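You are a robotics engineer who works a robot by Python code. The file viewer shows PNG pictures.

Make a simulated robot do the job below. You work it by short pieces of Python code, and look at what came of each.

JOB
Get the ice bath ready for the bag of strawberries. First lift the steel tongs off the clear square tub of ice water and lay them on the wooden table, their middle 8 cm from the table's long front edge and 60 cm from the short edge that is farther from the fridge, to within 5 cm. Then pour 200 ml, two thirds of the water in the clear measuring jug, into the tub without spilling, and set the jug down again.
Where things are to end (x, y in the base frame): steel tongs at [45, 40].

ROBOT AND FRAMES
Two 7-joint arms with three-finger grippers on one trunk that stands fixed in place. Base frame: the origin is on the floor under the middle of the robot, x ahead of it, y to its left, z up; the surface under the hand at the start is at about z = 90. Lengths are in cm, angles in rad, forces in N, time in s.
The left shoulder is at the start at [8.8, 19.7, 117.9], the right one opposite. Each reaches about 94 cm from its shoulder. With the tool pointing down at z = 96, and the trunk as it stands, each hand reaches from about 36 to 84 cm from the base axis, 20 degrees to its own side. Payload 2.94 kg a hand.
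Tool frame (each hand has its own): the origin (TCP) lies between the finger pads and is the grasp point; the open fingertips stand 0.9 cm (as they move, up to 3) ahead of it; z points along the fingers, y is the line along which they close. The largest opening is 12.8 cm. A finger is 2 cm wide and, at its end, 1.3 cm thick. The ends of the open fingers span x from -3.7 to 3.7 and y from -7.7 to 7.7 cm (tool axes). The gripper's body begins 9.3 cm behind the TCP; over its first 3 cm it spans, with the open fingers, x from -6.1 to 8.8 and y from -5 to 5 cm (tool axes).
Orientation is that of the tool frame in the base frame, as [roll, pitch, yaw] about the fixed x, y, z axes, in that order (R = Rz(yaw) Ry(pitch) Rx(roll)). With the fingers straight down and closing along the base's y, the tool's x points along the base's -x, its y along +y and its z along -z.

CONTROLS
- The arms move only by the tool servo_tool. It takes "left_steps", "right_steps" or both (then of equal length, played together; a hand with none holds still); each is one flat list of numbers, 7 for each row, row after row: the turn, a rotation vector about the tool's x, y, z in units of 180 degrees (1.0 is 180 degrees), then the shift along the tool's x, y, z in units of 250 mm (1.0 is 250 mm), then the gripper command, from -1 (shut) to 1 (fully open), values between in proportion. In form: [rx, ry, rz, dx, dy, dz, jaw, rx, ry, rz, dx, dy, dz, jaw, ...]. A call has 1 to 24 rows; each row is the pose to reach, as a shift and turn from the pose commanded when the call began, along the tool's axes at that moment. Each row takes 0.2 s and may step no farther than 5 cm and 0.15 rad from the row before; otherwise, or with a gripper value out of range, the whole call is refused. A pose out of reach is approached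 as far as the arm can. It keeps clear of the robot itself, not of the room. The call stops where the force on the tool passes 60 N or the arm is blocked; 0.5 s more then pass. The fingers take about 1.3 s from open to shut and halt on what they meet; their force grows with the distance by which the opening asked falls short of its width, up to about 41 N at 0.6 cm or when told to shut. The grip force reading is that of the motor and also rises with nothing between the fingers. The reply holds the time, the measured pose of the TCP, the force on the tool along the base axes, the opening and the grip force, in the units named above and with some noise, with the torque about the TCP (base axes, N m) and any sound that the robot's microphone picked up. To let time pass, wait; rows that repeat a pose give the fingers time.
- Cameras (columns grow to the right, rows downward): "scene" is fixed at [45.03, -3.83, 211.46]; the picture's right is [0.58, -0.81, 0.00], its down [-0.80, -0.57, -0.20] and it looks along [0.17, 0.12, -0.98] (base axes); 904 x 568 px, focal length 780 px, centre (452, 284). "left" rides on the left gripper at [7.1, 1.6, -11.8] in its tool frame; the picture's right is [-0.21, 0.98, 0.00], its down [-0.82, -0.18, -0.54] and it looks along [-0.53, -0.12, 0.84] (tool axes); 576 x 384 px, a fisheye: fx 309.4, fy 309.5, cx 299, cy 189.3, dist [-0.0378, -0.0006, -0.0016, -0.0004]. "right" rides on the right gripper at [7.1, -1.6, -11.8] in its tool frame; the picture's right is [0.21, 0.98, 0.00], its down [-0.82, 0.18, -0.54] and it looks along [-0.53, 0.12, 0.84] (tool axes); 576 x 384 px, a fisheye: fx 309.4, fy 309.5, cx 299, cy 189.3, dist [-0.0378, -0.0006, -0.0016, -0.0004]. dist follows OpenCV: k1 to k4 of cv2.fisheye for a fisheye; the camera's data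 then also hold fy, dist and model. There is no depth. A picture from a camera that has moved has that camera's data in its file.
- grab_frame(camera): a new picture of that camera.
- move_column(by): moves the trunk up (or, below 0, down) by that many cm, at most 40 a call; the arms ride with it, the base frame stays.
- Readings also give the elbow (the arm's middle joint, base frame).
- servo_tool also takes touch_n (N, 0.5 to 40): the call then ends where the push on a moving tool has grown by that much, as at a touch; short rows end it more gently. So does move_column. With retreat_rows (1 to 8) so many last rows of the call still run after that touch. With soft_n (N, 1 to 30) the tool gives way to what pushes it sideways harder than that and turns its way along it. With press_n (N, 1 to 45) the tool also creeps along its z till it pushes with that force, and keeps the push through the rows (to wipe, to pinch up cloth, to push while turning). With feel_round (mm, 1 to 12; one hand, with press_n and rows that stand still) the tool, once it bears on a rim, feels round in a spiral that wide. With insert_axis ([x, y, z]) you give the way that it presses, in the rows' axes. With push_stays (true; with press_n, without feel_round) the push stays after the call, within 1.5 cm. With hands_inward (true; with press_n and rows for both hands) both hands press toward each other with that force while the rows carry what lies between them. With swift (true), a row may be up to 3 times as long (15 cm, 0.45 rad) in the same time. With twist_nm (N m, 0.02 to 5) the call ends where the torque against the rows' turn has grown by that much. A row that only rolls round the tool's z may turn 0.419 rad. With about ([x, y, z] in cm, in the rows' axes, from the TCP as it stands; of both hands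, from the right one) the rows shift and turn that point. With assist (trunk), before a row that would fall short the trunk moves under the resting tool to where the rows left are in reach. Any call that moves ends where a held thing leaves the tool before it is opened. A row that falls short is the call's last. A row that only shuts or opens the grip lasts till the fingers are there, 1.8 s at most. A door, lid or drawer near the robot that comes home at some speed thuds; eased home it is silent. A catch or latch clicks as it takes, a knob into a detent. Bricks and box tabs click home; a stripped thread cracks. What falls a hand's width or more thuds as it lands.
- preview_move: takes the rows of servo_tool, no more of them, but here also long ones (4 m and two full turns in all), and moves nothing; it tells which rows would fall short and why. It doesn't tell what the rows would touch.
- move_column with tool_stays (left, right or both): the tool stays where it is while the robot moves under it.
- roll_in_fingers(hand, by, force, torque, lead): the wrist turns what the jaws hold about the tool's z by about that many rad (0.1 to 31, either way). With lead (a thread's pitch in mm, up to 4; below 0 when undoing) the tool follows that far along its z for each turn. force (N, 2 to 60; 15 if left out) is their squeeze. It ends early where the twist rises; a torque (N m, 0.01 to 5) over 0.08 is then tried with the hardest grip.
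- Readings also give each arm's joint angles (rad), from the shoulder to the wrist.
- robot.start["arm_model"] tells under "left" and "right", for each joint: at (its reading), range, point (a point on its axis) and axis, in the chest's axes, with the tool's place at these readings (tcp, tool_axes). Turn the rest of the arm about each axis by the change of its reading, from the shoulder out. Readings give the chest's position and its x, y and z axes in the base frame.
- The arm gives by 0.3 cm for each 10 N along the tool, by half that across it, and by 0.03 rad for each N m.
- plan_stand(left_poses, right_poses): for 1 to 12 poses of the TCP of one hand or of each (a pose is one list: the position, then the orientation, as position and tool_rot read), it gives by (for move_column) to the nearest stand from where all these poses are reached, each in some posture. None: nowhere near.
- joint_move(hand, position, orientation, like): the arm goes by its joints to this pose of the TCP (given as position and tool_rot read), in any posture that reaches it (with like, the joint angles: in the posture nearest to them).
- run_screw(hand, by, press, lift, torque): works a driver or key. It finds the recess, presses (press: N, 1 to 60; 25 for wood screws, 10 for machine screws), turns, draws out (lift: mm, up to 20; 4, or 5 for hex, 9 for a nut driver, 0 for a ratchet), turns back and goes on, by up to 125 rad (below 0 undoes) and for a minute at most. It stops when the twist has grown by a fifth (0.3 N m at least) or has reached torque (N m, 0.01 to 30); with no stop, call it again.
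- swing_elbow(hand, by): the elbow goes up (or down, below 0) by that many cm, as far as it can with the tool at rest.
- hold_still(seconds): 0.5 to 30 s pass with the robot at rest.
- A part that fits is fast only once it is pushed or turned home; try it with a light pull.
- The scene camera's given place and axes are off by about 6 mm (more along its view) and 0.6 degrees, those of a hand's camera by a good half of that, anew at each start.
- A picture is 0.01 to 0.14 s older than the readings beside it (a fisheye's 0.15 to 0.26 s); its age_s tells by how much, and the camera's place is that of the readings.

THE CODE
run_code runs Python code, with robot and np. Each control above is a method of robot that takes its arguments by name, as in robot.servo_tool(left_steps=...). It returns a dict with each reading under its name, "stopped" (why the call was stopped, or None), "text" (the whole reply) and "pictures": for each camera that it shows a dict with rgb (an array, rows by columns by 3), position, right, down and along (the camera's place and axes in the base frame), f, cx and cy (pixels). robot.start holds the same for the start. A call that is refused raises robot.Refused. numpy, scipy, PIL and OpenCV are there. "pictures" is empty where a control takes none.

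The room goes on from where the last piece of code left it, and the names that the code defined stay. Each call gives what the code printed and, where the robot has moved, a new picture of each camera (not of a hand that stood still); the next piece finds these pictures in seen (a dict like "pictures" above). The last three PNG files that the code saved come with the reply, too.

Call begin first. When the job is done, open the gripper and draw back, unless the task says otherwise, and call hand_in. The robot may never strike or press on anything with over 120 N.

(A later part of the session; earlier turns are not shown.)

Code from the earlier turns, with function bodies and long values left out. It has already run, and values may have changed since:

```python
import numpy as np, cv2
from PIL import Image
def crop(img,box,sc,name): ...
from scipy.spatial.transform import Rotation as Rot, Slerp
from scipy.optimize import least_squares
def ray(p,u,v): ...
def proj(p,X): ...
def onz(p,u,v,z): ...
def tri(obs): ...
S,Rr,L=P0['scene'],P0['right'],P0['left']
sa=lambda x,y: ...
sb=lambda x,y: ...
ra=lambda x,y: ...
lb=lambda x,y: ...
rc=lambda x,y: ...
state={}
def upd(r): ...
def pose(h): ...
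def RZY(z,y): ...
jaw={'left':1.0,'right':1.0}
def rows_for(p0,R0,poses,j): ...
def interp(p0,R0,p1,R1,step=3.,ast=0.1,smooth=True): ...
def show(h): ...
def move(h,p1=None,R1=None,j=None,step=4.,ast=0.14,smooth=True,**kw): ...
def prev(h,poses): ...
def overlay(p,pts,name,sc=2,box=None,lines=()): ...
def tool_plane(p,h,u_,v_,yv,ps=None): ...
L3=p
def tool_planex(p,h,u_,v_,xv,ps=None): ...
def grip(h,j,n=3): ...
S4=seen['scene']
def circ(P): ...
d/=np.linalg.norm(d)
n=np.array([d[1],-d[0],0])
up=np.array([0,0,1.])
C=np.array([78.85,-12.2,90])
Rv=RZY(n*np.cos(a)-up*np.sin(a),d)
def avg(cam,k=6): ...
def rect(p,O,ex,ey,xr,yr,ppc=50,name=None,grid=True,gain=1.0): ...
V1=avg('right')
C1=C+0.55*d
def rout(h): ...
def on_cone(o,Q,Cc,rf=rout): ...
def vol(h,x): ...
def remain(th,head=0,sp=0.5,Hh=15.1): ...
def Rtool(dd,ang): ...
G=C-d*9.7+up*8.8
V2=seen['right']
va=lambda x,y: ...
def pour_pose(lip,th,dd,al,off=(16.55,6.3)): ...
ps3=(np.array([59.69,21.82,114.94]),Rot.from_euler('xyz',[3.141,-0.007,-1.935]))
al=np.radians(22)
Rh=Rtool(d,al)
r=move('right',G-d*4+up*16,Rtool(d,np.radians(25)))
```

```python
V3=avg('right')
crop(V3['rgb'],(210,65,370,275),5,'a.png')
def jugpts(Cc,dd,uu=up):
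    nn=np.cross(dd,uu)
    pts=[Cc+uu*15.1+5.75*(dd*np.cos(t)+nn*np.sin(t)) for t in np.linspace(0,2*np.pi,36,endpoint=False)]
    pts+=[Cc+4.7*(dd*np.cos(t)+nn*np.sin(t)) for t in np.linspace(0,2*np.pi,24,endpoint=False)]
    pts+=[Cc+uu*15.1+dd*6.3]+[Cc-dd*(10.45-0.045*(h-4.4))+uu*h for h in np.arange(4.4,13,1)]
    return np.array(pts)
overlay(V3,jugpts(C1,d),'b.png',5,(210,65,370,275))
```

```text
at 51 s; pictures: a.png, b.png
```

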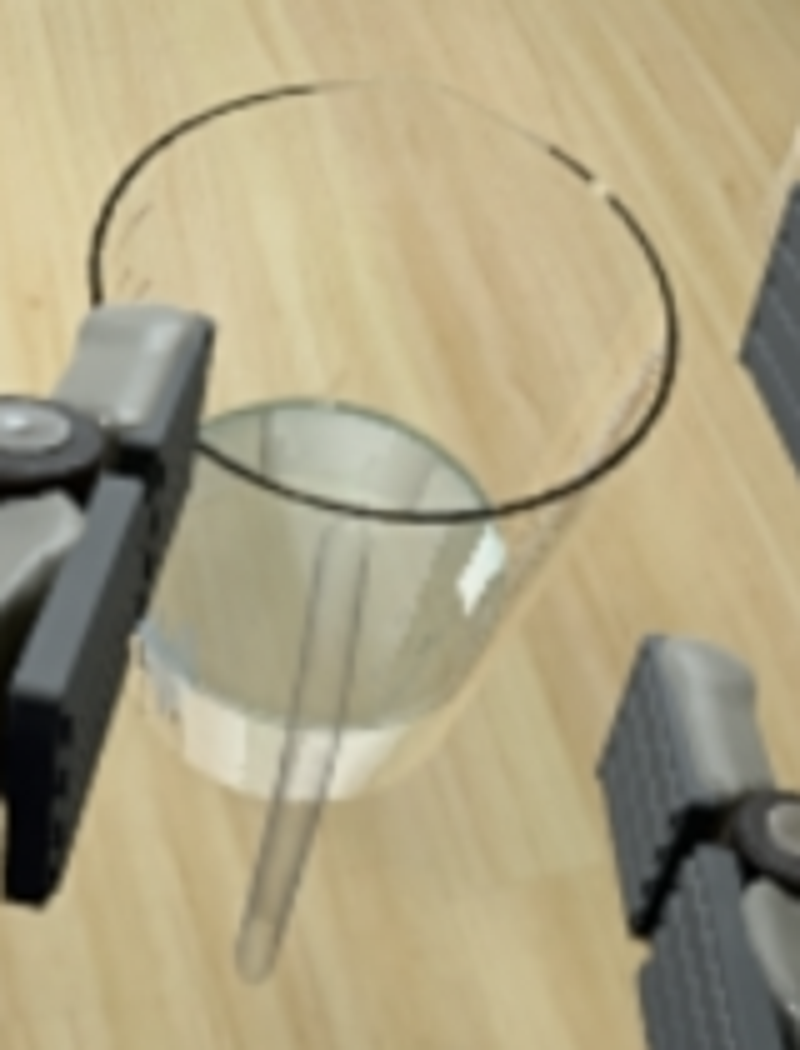

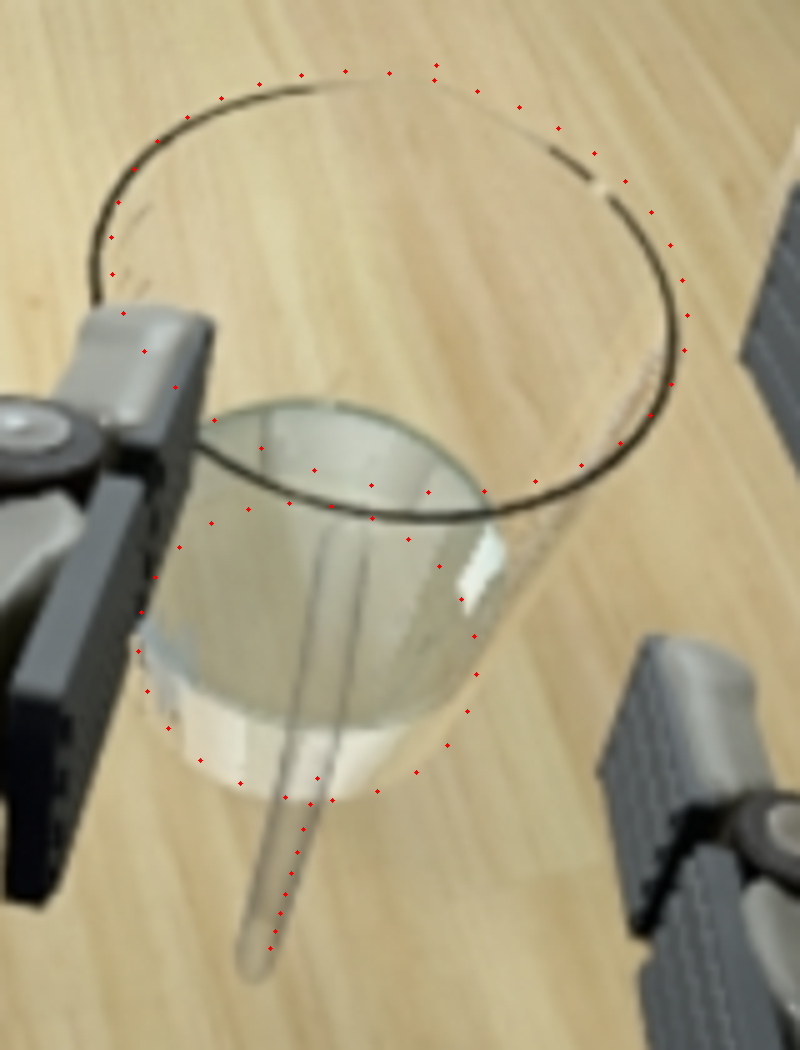

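```python
Hc=C-9.95*d-0.25*n+8.8*up
zt=Rh.apply([0,0,1])
Gt=Hc-1.0*zt
print(Hc,Gt)
r=move('right',Gt-2.5*zt+up*7,Rh,step=3,touch_n=5)
```

```text
[ 74.83780015 -21.30863614  98.8       ] [ 74.48547469 -22.16627049  99.17460659]
right t 55.0 p [73.63, -24.29, 106.91] r [3.134, -1.185, 1.181] F [-0.6, 0.5, -0.6] T [-0.02, -0.01, 0.04] w 5.1 gf 0.1 q [1.119, 0.965, -0.63, 0.881, -0.796, 1.154, -1.461] elb [31.53, -42.72, 119.21] stop None
at 55 s; pictures: scene, right
```

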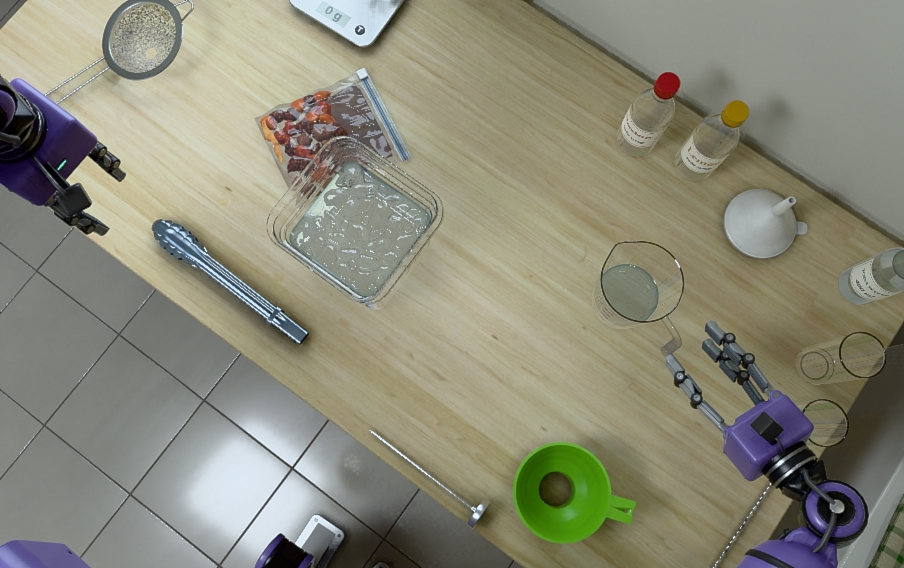

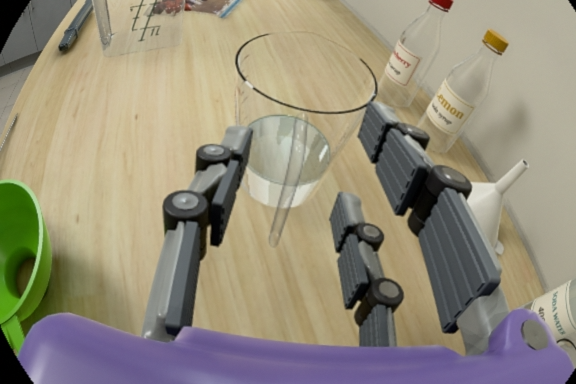

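```python
V4=avg('right',3)
r=move('right',Gt-2.5*zt,Rh,step=1.2,touch_n=4)
V5=avg('right',4)
C2=Hc+10.25*d;C2[2]=90
overlay(V5,jugpts(C2,d),'a.png',3.5,(180,0,440,270))
crop(robot.grab_frame(camera='scene')['pictures']['scene']['rgb'],(620,280,904,568),3.3,'b.png')
```

```text
right t 58.3 p [73.59, -24.18, 100.37] r [-3.133, -1.193, 1.174] F [0.9, 0.2, -0.5] T [0.01, -0.02, -0.01] w 5.1 gf 0.1 q [1.103, 0.857, -0.627, 0.695, -0.794, 1.204, -1.614] elb [32.57, -39.81, 116.31] stop None
at 58 s; pictures: scene, right, a.png, b.png
```

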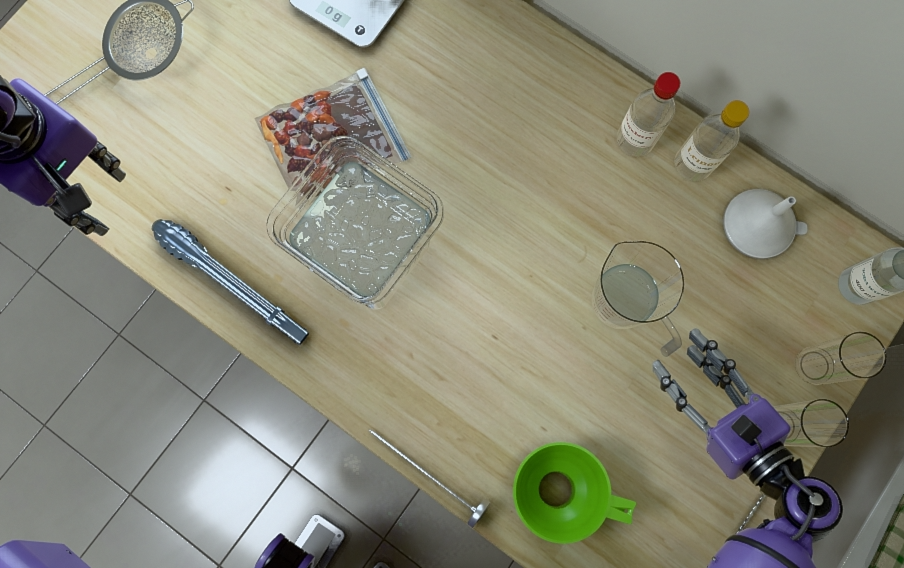

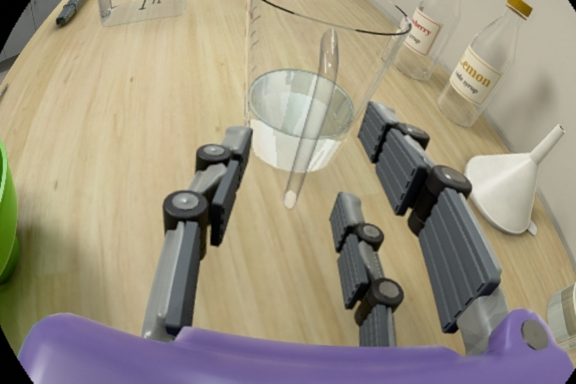

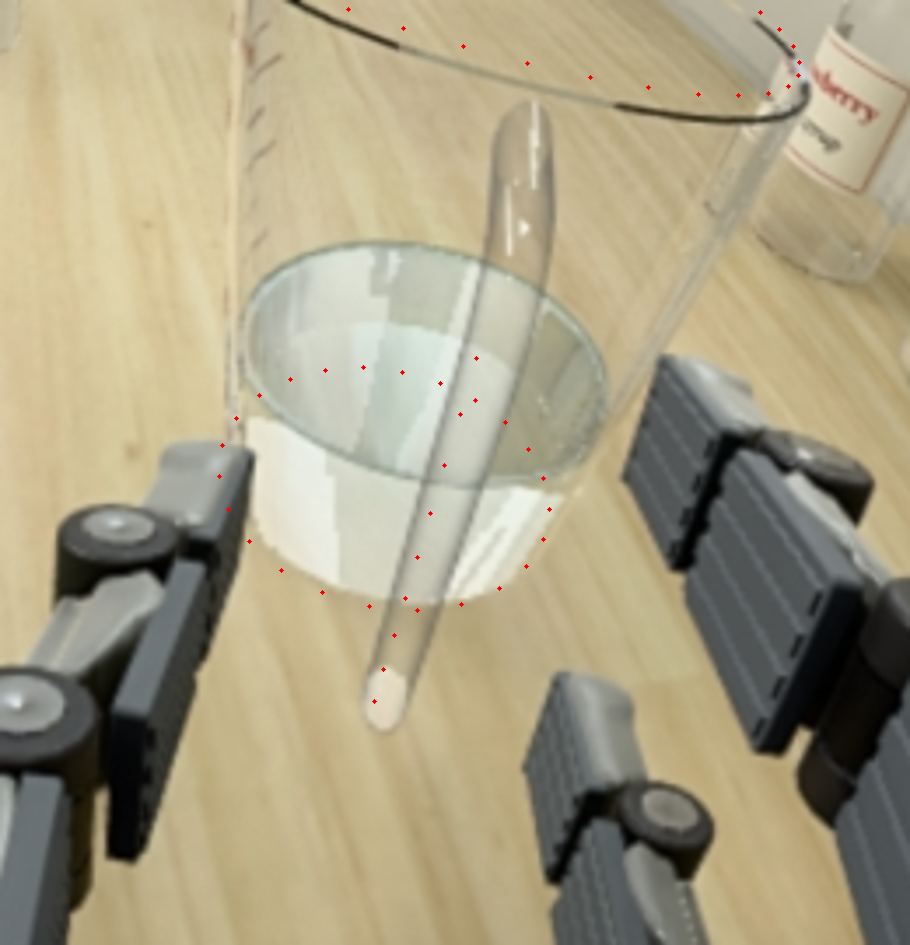

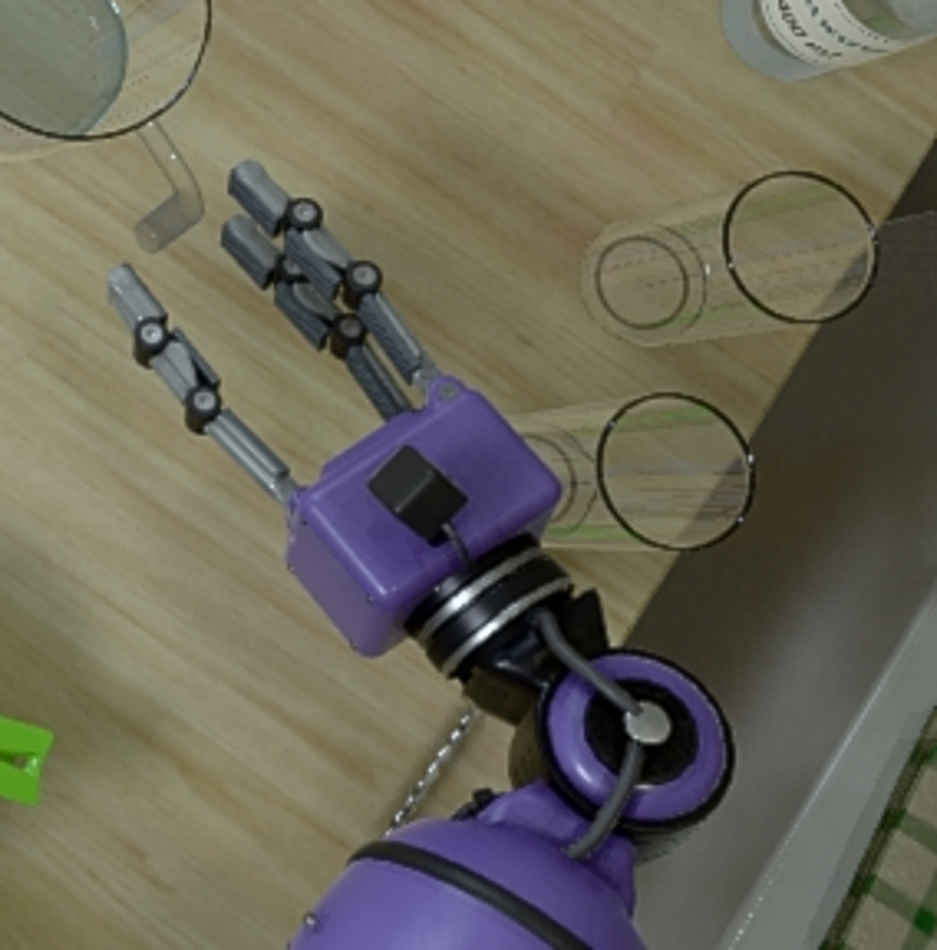

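```python
cv=lambda x,y:(180+x/3.5,y/3.5)
p0,R0=pose('right')
def tz(p,u_,v_,zv):
    o,dd=ray(p,u_,v_);o=R0.inv().apply(o-p0);dd=R0.inv().apply(dd);return (o+dd*(zv-o[2])/dd[2]).round(2)
for q in [(254,452),(662,355),(624,478),(556,675),(524,768)]: print(q,tz(V5,*cv(*q),2.6))
print('end',tri([(V5,*cv(385,700)),(V3,210+256/5,65+950/5),va(908,699)]))
for q in [(385,700),(421,570),(458,450),(500,320)]:
    o,dd=ray(V5,*cv(*q));t=((Hc-o)@d)/(dd@d);X=o+t*dd;print(X.round(2),'n off',round((X-Hc)@n,2),'tool',R0.inv().apply(X-p0).round(2))
def meas(h='right',k=6,sec=2.0):
    F=[];T=[]
    for _ in range(k):
        r=upd(robot.hold_still(seconds=sec));F.append(r[h+'_ft_force']);T.append(r[h+'_torque'])
    F=np.array(F);T=np.array(T)
    print('F',F.mean(0).round(3),F.std(0).round(3),'T',T.mean(0).round(4),T.std(0).round(3),'t',state['time_s'])
    return F.mean(0),T.mean(0),r
F0,T0,r=meas(k=6,sec=3);print(r['text'])
```

```text
(254, 452) [ 1.   -2.68  2.6 ]
(662, 355) [3.7  2.59 2.6 ]
(624, 478) [1.76 2.6  2.6 ]
(556, 675) [-1.74  2.57  2.6 ]
(524, 768) [-3.67  2.57  2.6 ]
end (array([ 74.89, -21.39,  94.5 ]), [0.15, 0.15, 0.13])
[ 75.03 -21.39  94.22] n off 0.21 tool [-4.56  0.3   5.18]
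[ 74.95 -21.35  98.1 ] n off 0.12 tool [-0.96  0.19  3.75]
[ 74.94 -21.35 100.83] n off 0.11 tool [1.58 0.17 2.74]
[ 74.94 -21.35 103.22] n off 0.11 tool [3.81 0.17 1.86]
F [ 0.283 -0.1    0.067] [0.177 0.316 0.243] T [-0.01  -0.005  0.01 ] [0.012 0.023 0.024] t 76.3
time_s: 76.3
left_position: [44.18, 46.06, 127.99]
left_tool_rot: [3.137, 0.001, -1.57]
left_ft_force: [-0.2, -0.9, -1.3]
left_mean force: [-0.15, -0.04, 0.03]
left_torque: [0.03, -0.03, -0.01]
left_grip_width: 4.8
left_gripper_force: 0.1
left_joint angles: [0.103, 2.098, 0.309, 1.616, -1.056, 1.642, -1.349]
left_elbow: [10.93, 50.62, 147.82]
right_position: [73.59, -24.17, 100.38]
right_tool_rot: [-3.133, -1.193, 1.172]
right_ft_force: [0.3, 0.4, -0.2]
right_mean force: [0.14, -0.01, 0.14]
right_torque: [-0.01, 0.02, 0.02]
right_grip_width: 5.1
right_gripper_force: 0.2
right_joint angles: [1.103, 0.857, -0.627, 0.696, -0.794, 1.203, -1.613]
right_elbow: [32.57, -39.81, 116.31]
trunk travel left (down, up): [-50.7, 4.0]
chest position: [1.56, -0.01, 130.55]
chest axes: [[0.9617, 0.0, -0.2743], [0.0, 1.0, 0.0], [0.2743, 0.0, 0.9617]]
at 76 s; pictures: scene
```

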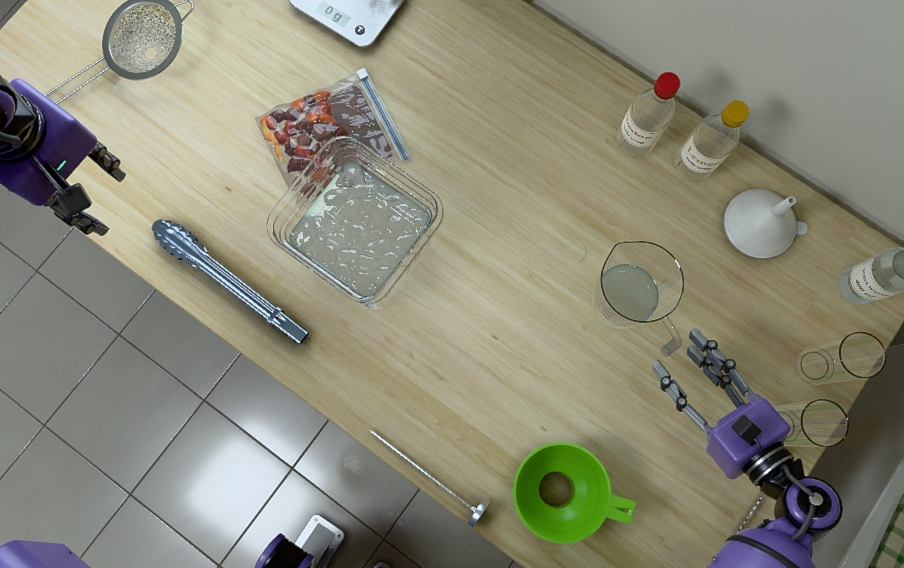

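```python
def meas(h='right',sec=6.0):
    r=upd(robot.hold_still(seconds=sec))
    print('meanF',r[h+'_mean force'],'T',r[h+'_torque'],'t',r['time_s'],[l for l in r['text'].split('\n') if 'sound' in l or 'hear' in l])
    return np.array(r[h+'_mean force'])
F0=meas(sec=15)
al=np.radians(16);Rh=Rtool(d,al);zt=Rh.apply([0,0,1])
Hc=np.array([74.93,-21.35,98.7]);Gt=Hc-1.35*zt
prev('right',[(Gt,Rh)])
r=move('right',Gt,Rh,step=0.8,ast=0.04,j=-0.5,touch_n=3)
V6=avg('right',4);p0,R0=pose('right')
C2=Hc+10.25*d;C2[2]=90
overlay(V6,jugpts(C2,d),'a.png',3.5,(180,0,440,270))
```

```text
meanF [0.04, -0.02, 0.03] T [0.0, -0.03, -0.03] t 91.3 []
every row is in reach
right t 92.8 p [74.41, -22.67, 98.95] r [3.131, -1.293, 1.195] F [0.5, 0.0, -0.3] T [-0.01, 0.01, -0.01] w 3.19 gf 0.0 q [1.138, 0.75, -0.583, 0.504, -0.747, 1.272, -1.751] elb [34.45, -36.7, 115.46] stop None
at 93 s; pictures: scene, right, a.png
```

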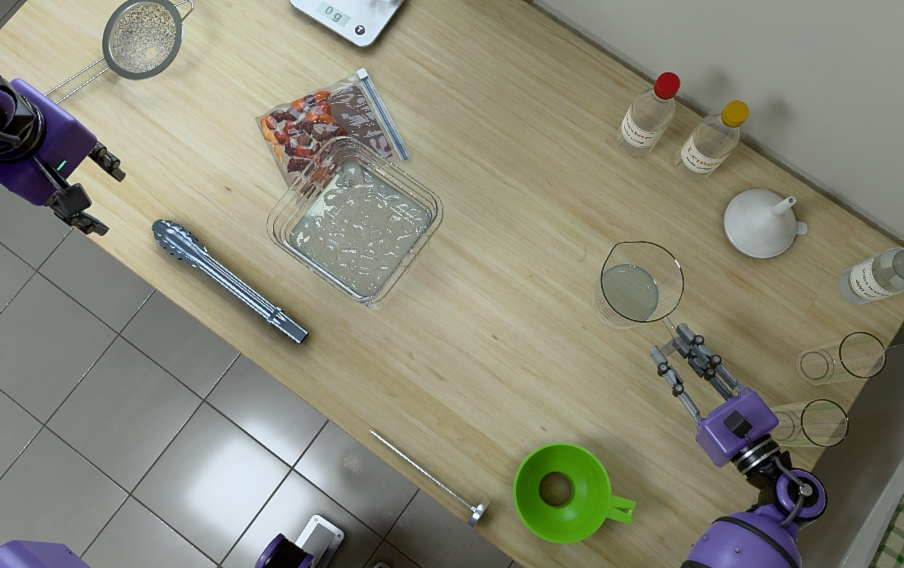

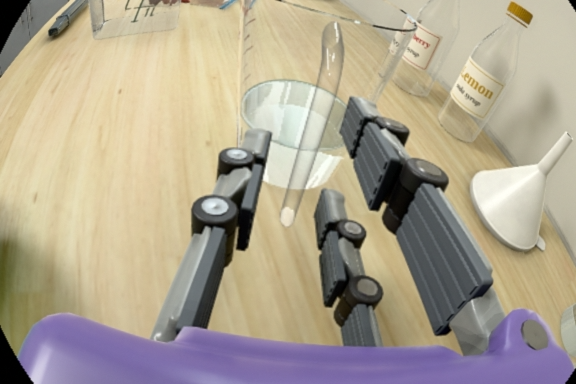

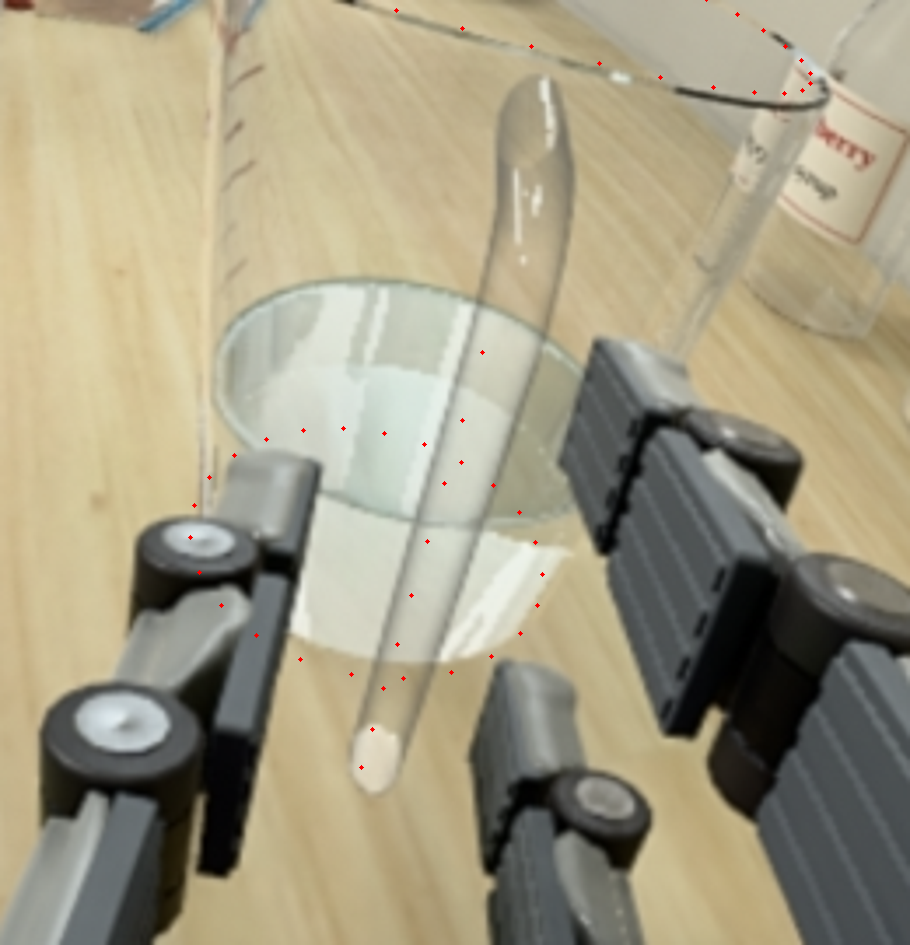

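```python
ys=[]
for q in [(376,760),(416,620),(458,490),(510,330)]:
    o,dd=ray(V6,*cv(*q));t=((Hc-o)@d)/(dd@d);X=o+t*dd;Tt=R0.inv().apply(X-p0);print(X.round(2),'tool',Tt.round(2));ys.append(Tt[1])
dy=np.mean(ys)+0.03;print(dy)
r=move('right',p0+R0.apply([0,dy,0.05]),Rh,step=0.5)
V7=avg('right',3)
grip('right',-0.78,2)
grip('right',-0.87,2)
r=grip('right',-1,3)
V8=avg('right',3)
crop(V7['rgb'],(180,0,440,270),3.5,'a.png');crop(V8['rgb'],(180,0,440,270),3.5,'b.png')
```

```text
[ 75.15 -21.44  94.41] tool [-3.98  0.21  2.61]
[ 75.09 -21.42  97.9 ] tool [-0.62  0.15  1.65]
[ 75.1  -21.42 100.4 ] tool [1.78 0.18 0.97]
[ 75.12 -21.43 102.88] tool [4.16 0.2  0.29]
0.21298334348553807
right t 93.3 p [74.73, -22.65, 98.88] r [3.129, -1.292, 1.197] F [0.5, -0.2, -0.2] T [0.01, -0.03, -0.01] w 3.19 gf 0.1 q [1.159, 0.737, -0.586, 0.459, -0.749, 1.292, -1.766] elb [34.67, -35.83, 115.59] stop None
right t 94.2 p [74.73, -22.66, 98.88] r [-3.136, -1.282, 1.179] F [-0.8, -0.2, -0.2] T [0.0, -0.02, -0.03] w 1.4 gf 0.1 q [1.161, 0.738, -0.592, 0.463, -0.754, 1.29, -1.756] elb [34.94, -36.08, 115.76] stop None
right t 95.2 p [74.73, -22.65, 98.88] r [3.127, -1.283, 1.201] F [0.3, -0.2, -0.3] T [-0.06, -0.06, 0.02] w 1.16 gf 22.8 q [1.161, 0.738, -0.59, 0.464, -0.754, 1.288, -1.761] elb [34.68, -36.11, 115.77] stop None
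right t 96.0 p [74.71, -22.64, 98.86] r [3.141, -1.286, 1.18] F [0.2, 1.4, 1.4] T [-0.1, -0.11, 0.06] w 1.16 gf 40.6 q [1.148, 0.744, -0.586, 0.485, -0.75, 1.274, -1.751] elb [34.45, -36.2, 115.17] stop None
at 96 s; pictures: scene, right, a.png, b.png
```

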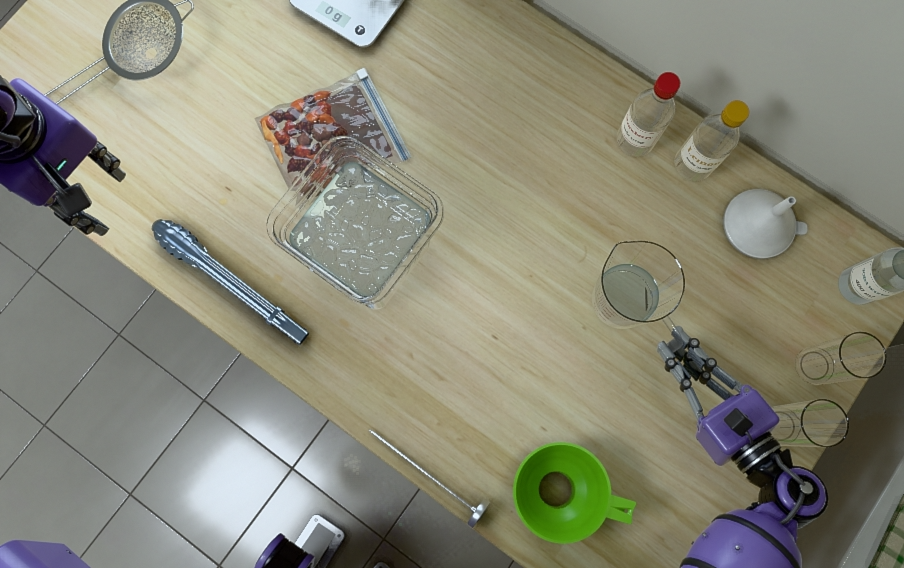

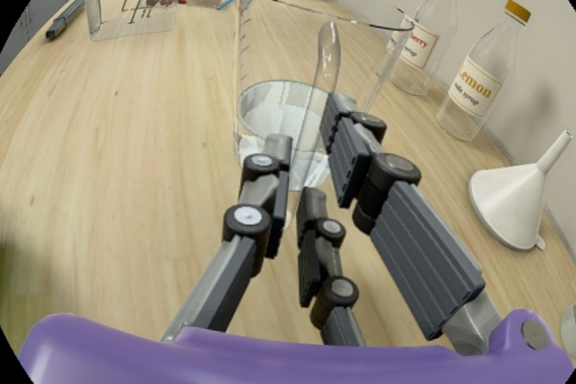

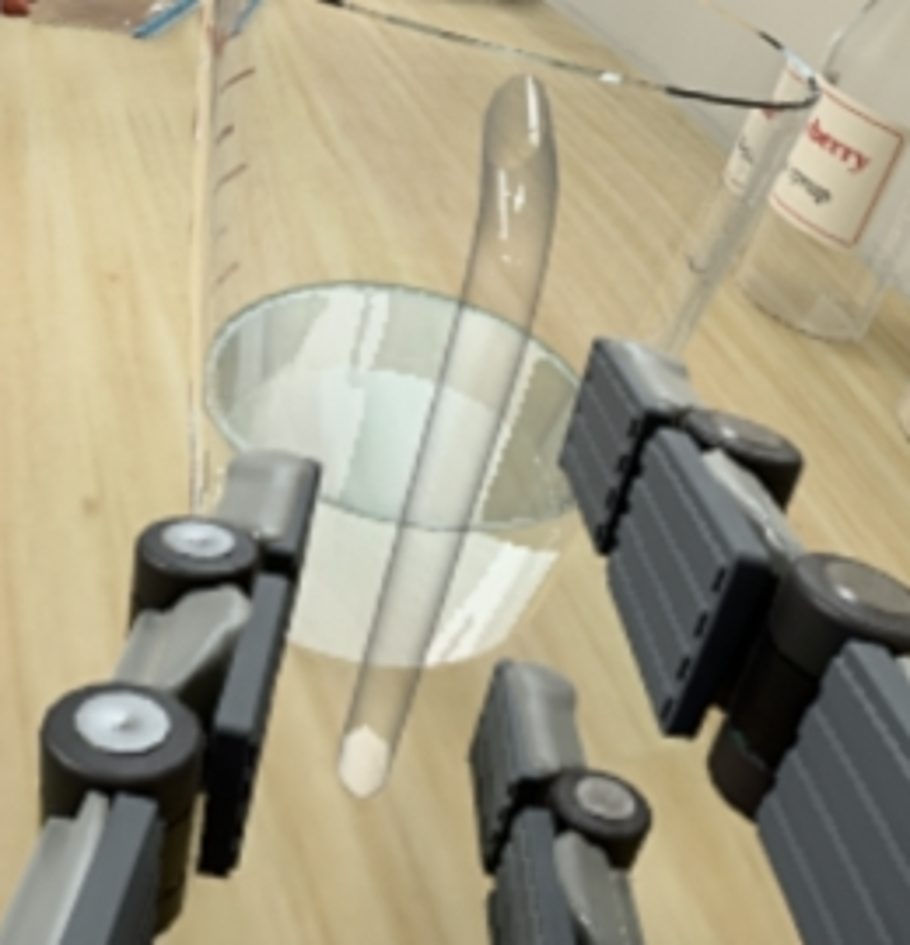

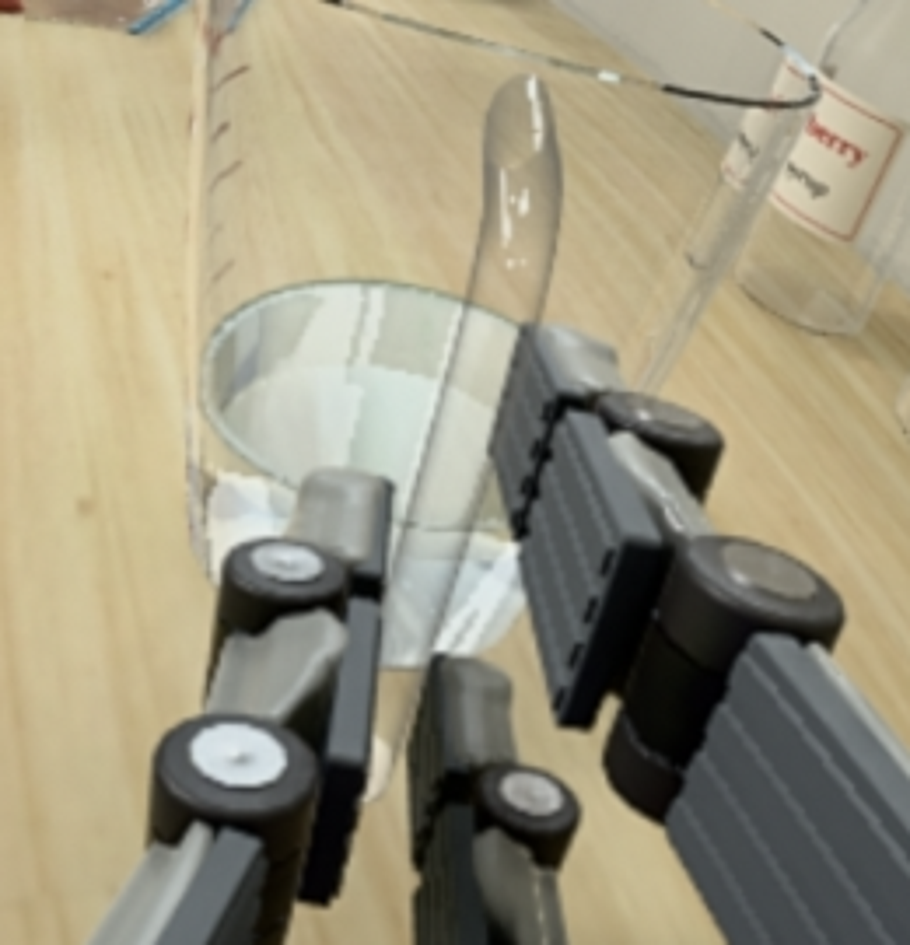

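```python
crop(avg('scene',3)['rgb'],(630,290,740,410),8,'a.png')
Pg,Rgr=pose('right')
r=move('right',Pg+up*2,Rgr,step=0.5)
V9=avg('right',3)
F1=meas(sec=8);show('right')
V10=avg('right',3)
ims=[np.array(Image.fromarray(v['rgb'][0:240,220:430]).resize((525,600),Image.BICUBIC)) for v in (V8,V9,V10)]
Image.fromarray(np.hstack(ims)).save('b.png')
```

```text
right t 97.6 p [74.66, -22.56, 100.96] r [-3.141, -1.288, 1.181] F [-0.3, -0.6, -0.2] T [0.04, 0.01, -0.03] w 1.3 gf 0.2 q [1.131, 0.787, -0.585, 0.588, -0.749, 1.244, -1.689] elb [33.47, -37.72, 115.65] stop None
meanF [0.98, -0.06, 0.05] T [-0.04, -0.11, -0.15] t 107.5 []
right t 107.5 p [74.54, -22.69, 100.89] r [3.135, -1.289, 1.186] F [0.7, -0.7, 0.7] T [-0.04, -0.11, -0.15] w 1.14 gf 40.8 q [1.127, 0.787, -0.583, 0.593, -0.749, 1.237, -1.689] elb [33.58, -37.63, 115.79] stop None
at 107 s; pictures: scene, right, a.png, b.png
```

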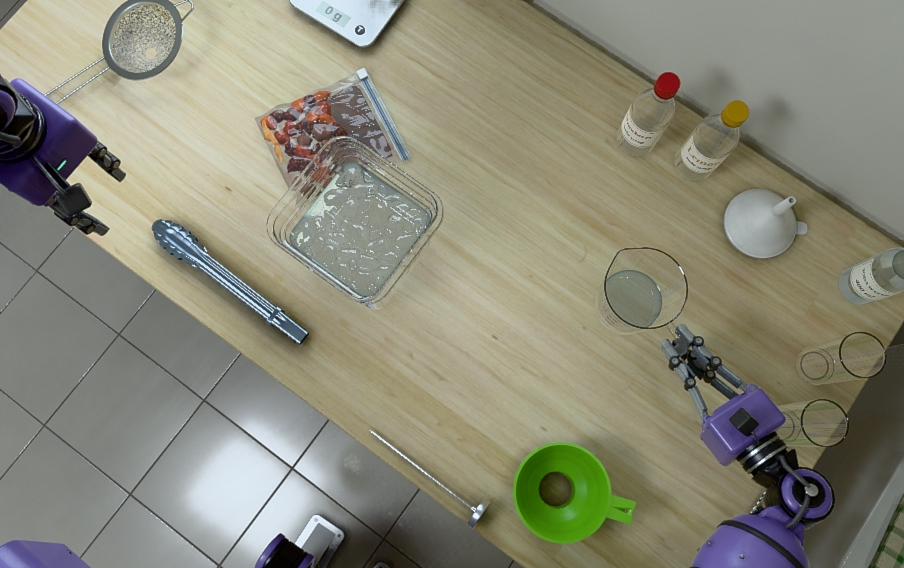

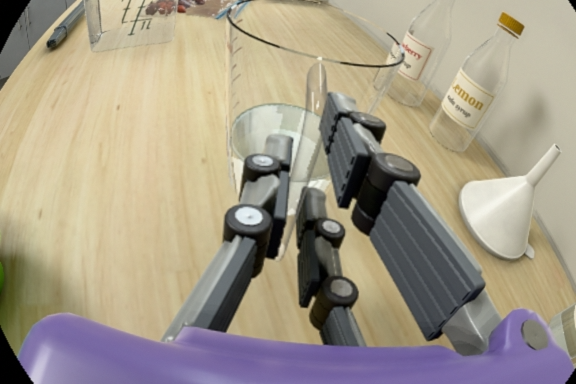

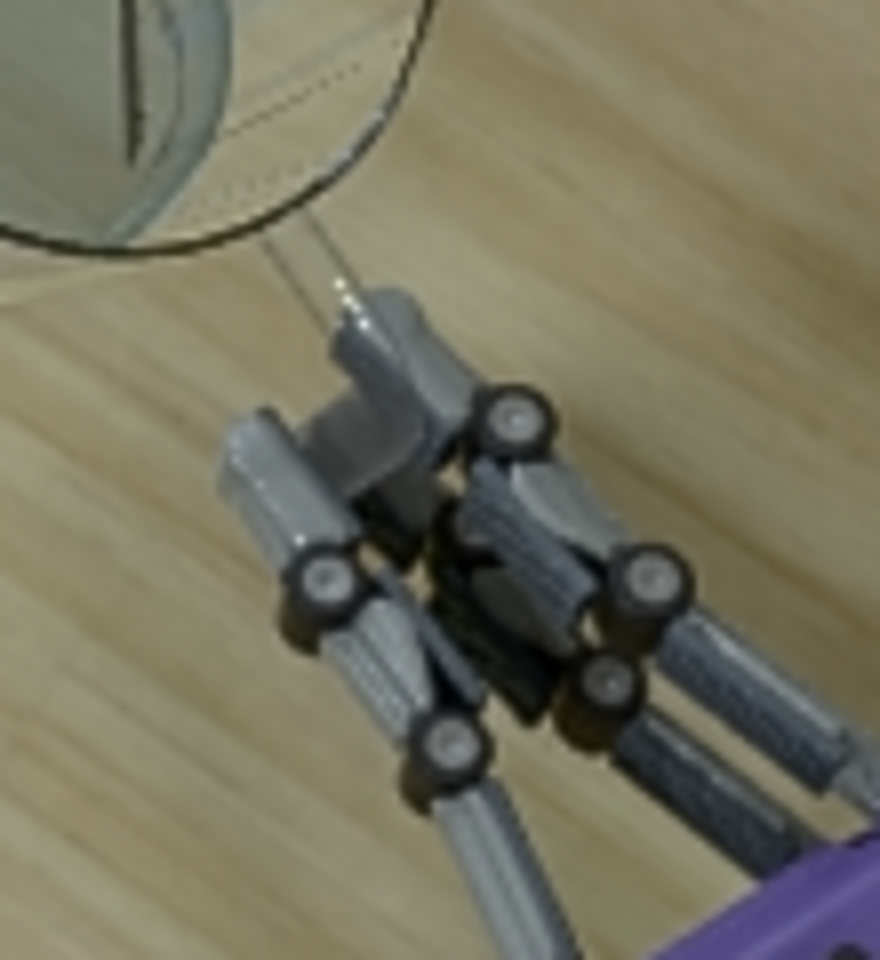

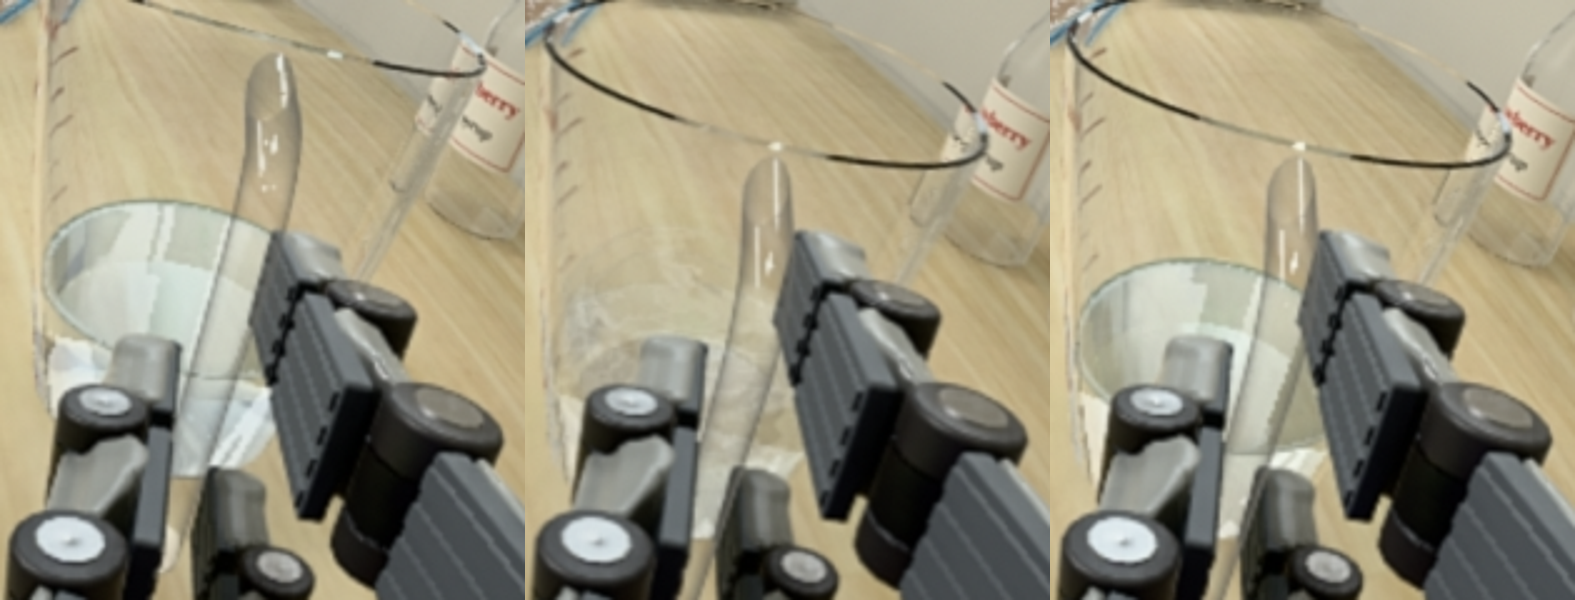

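```python
print(r['text']);print(jaw)
Sx=avg('scene',3)
crop(Sx['rgb'],(580,230,740,410),5.5,'a.png')
crop(V10['rgb'],(200,0,440,290),3.5,'b.png')
crop(V9['rgb'],(200,0,440,290),3.5,'c.png')
```

```text
time_s: 97.6
left_position: [44.15, 46.04, 128.0]
left_tool_rot: [3.137, 0.001, -1.57]
left_ft_force: [-0.6, -0.4, -0.3]
left_torque: [0.0, 0.0, 0.01]
left_grip_width: 4.8
left_gripper_force: 0.1
left_joint angles: [0.103, 2.098, 0.309, 1.616, -1.056, 1.642, -1.349]
left_elbow: [10.93, 50.62, 147.82]
right_position: [74.66, -22.56, 100.96]
right_tool_rot: [-3.141, -1.288, 1.181]
right_ft_force: [-0.3, -0.6, -0.2]
right_torque: [0.04, 0.01, -0.03]
right_grip_width: 1.3
right_gripper_force: 0.2
right_joint angles: [1.131, 0.787, -0.585, 0.588, -0.749, 1.244, -1.689]
right_elbow: [33.47, -37.72, 115.65]
right joints allow a turn about the tool's z of: [4.887, -1.396]
trunk travel left (down, up): [-50.7, 4.0]
chest position: [1.53, -0.03, 130.55]
chest axes: [[0.9618, 0.0001, -0.2739], [0.0, 1.0, 0.0001], [0.2739, -0.0001, 0.9618]]
{'left': -0.25, 'right': -1}
at 107 s; pictures: a.png, b.png, c.png
```

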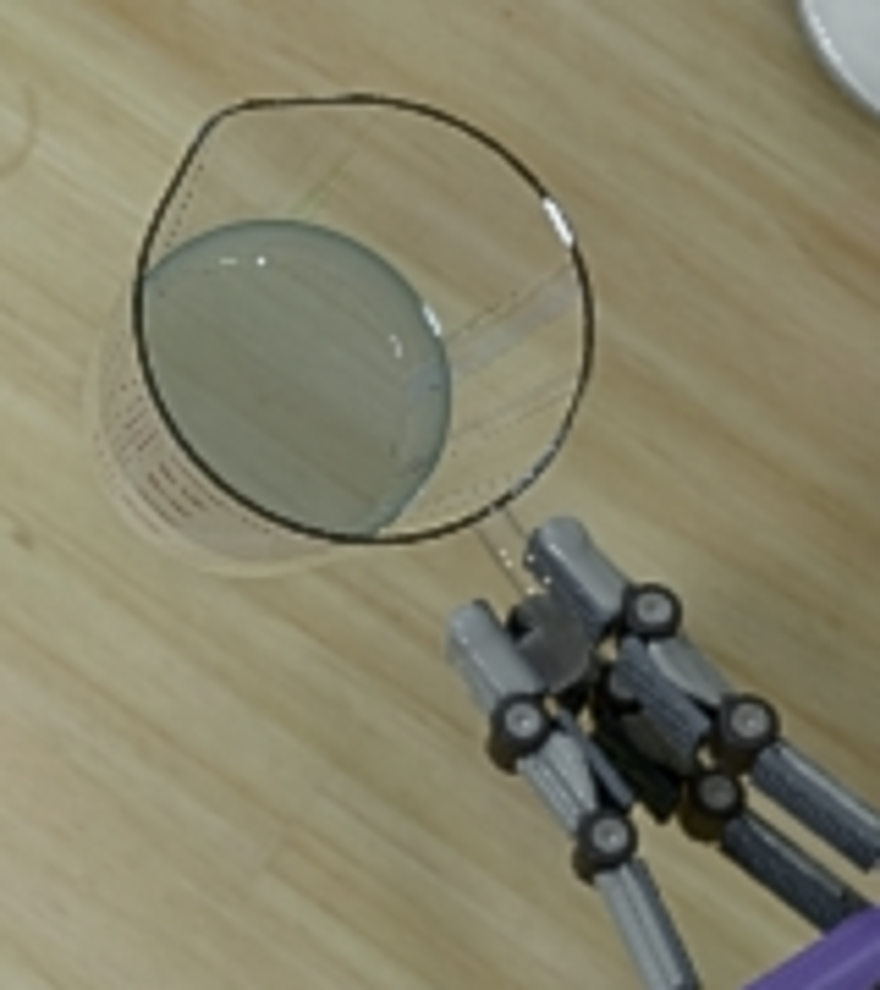

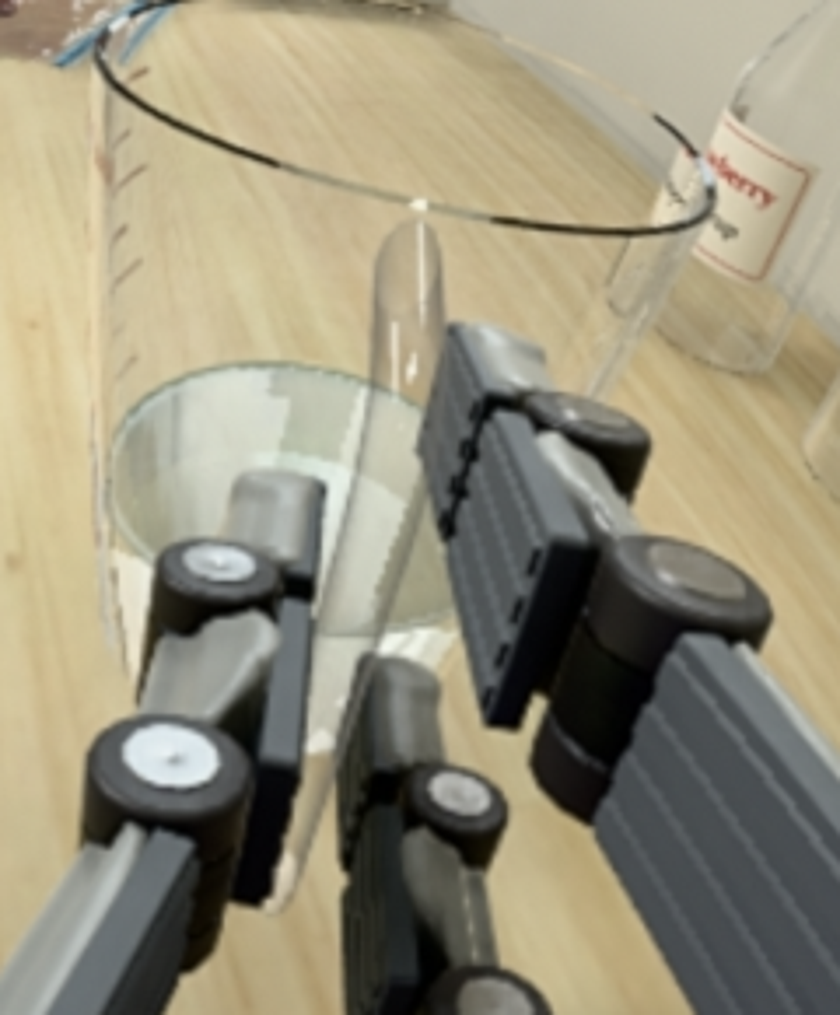

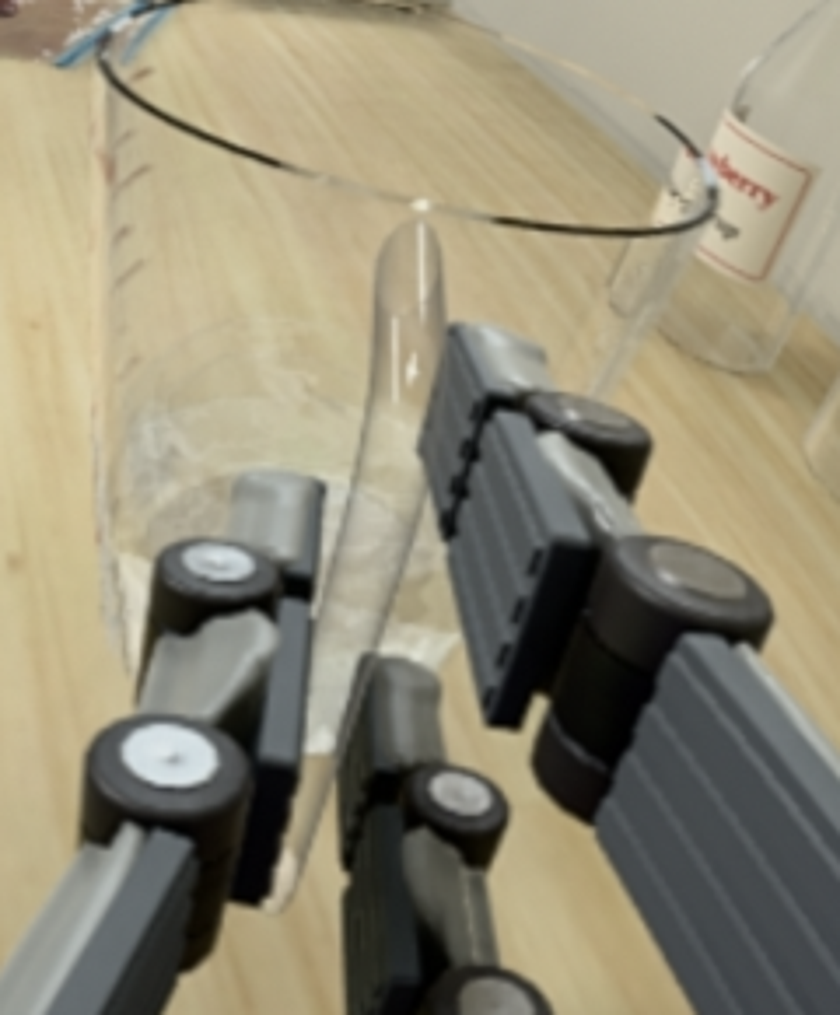

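```python
grip('right',-0.78,2)
grip('right',-0.4,2)
p0,R0=pose('right')
r=move('right',p0-zt*3.5+up*1,Rh,step=1.2,touch_n=5)
r=move('right',pose('right')[0]+up*13,Rh,step=3)
Sx=avg('scene',3);V11=avg('right',3)
def rimfit(p,z,box):
    x0,y0,x1,y1=box;g=p['rgb'][y0:y1,x0:x1].astype(float).mean(2)
    b=cv2.medianBlur(g.astype(np.uint8),9).astype(float);m=(b-g)>35
    v,u_=np.nonzero(m);P=np.array([onz(p,x0+a+.5,y0+c+.5,z) for a,c in zip(u_,v)])
    return P
def fitc(P,c0,r=5.72):
    f=least_squares(lambda x:np.linalg.norm(P[:,:2]-x[:2],axis=1)-x[2],[c0[0],c0[1],r],loss='cauchy',f_scale=0.1);return f.x.round(2)
print('scene start',fitc(rimfit(S,105,(595,235,695,335)),C),'now',fitc(rimfit(Sx,105,(595,235,695,335)),C))
rect(Sx,C+up*15.0,-d,n,(-8,13),(-8,8),50,'a.png',gain=2);
be=np.radians(15)
Rb=Rtool(n,be);zb=Rb.apply([0,0,1]);print(Rb.as_matrix().round(2))
Cn=C-0.9*d
Gb=Cn+up*8
def pour_b(lip,th,dd,Rb0=None,off=(6.3,7.0)):
    nn=np.array([dd[1],-dd[0],0]);Rt=Rot.from_rotvec(-nn*np.radians(th))
    return np.array(lip,float)-Rt.apply(dd*off[0]+up*off[1]),Rt*Rtool(nn,be)
print(pour_b([61,22.5,113],76,d)[0])
prev('right',[([70,-15,122],Rtool((d+n)/2**.5,be)),(Gb-zb*10+up*15,Rb),(Gb-zb*10,Rb),(Gb,Rb),(Gb+up*20,Rb),pour_b([61,22.5,125],0,d),pour_b([61,22.5,120],40,d),pour_b([61,22.5,115],60,d),pour_b([61,22.5,113],80,d)])
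```

```text
right t 108.5 p [74.54, -22.69, 100.89] r [3.137, -1.289, 1.184] F [-0.3, -0.3, 0.1] T [-0.03, -0.02, 0.01] w 1.36 gf 0.1 q [1.129, 0.787, -0.583, 0.592, -0.749, 1.237, -1.689] elb [33.58, -37.63, 115.79] stop None
right t 109.5 p [74.54, -22.69, 100.89] r [3.135, -1.287, 1.185] F [-1.0, -0.7, 0.2] T [0.03, 0.0, -0.01] w 3.85 gf 0.1 q [1.129, 0.787, -0.583, 0.592, -0.749, 1.237, -1.689] elb [33.58, -37.63, 115.79] stop None
right t 111.7 p [73.36, -25.84, 102.92] r [-3.129, -1.293, 1.171] F [-0.4, -0.5, 0.6] T [0.02, 0.03, 0.01] w 3.85 gf 0.0 q [1.098, 0.86, -0.565, 0.653, -0.731, 1.272, -1.656] elb [32.13, -40.44, 116.09] stop None
right t 113.3 p [73.33, -25.71, 115.81] r [-3.131, -1.29, 1.173] F [0.0, 0.4, 0.4] T [0.04, 0.0, -0.03] w 3.85 gf 0.0 q [1.159, 1.047, -0.586, 0.929, -0.698, 1.203, -1.396] elb [30.97, -44.46, 121.69] stop None
scene start [ 78.85 -12.29   5.73] now [ 78.4  -13.19   5.73]
[[ 0.24 -0.38  0.89]
 [-0.1  -0.92 -0.37]
 [ 0.97 -0.   -0.26]]
[ 57.83989185  14.80763148 117.41940981]
every row is in reach
at 113 s; pictures: scene, right, a.png
```

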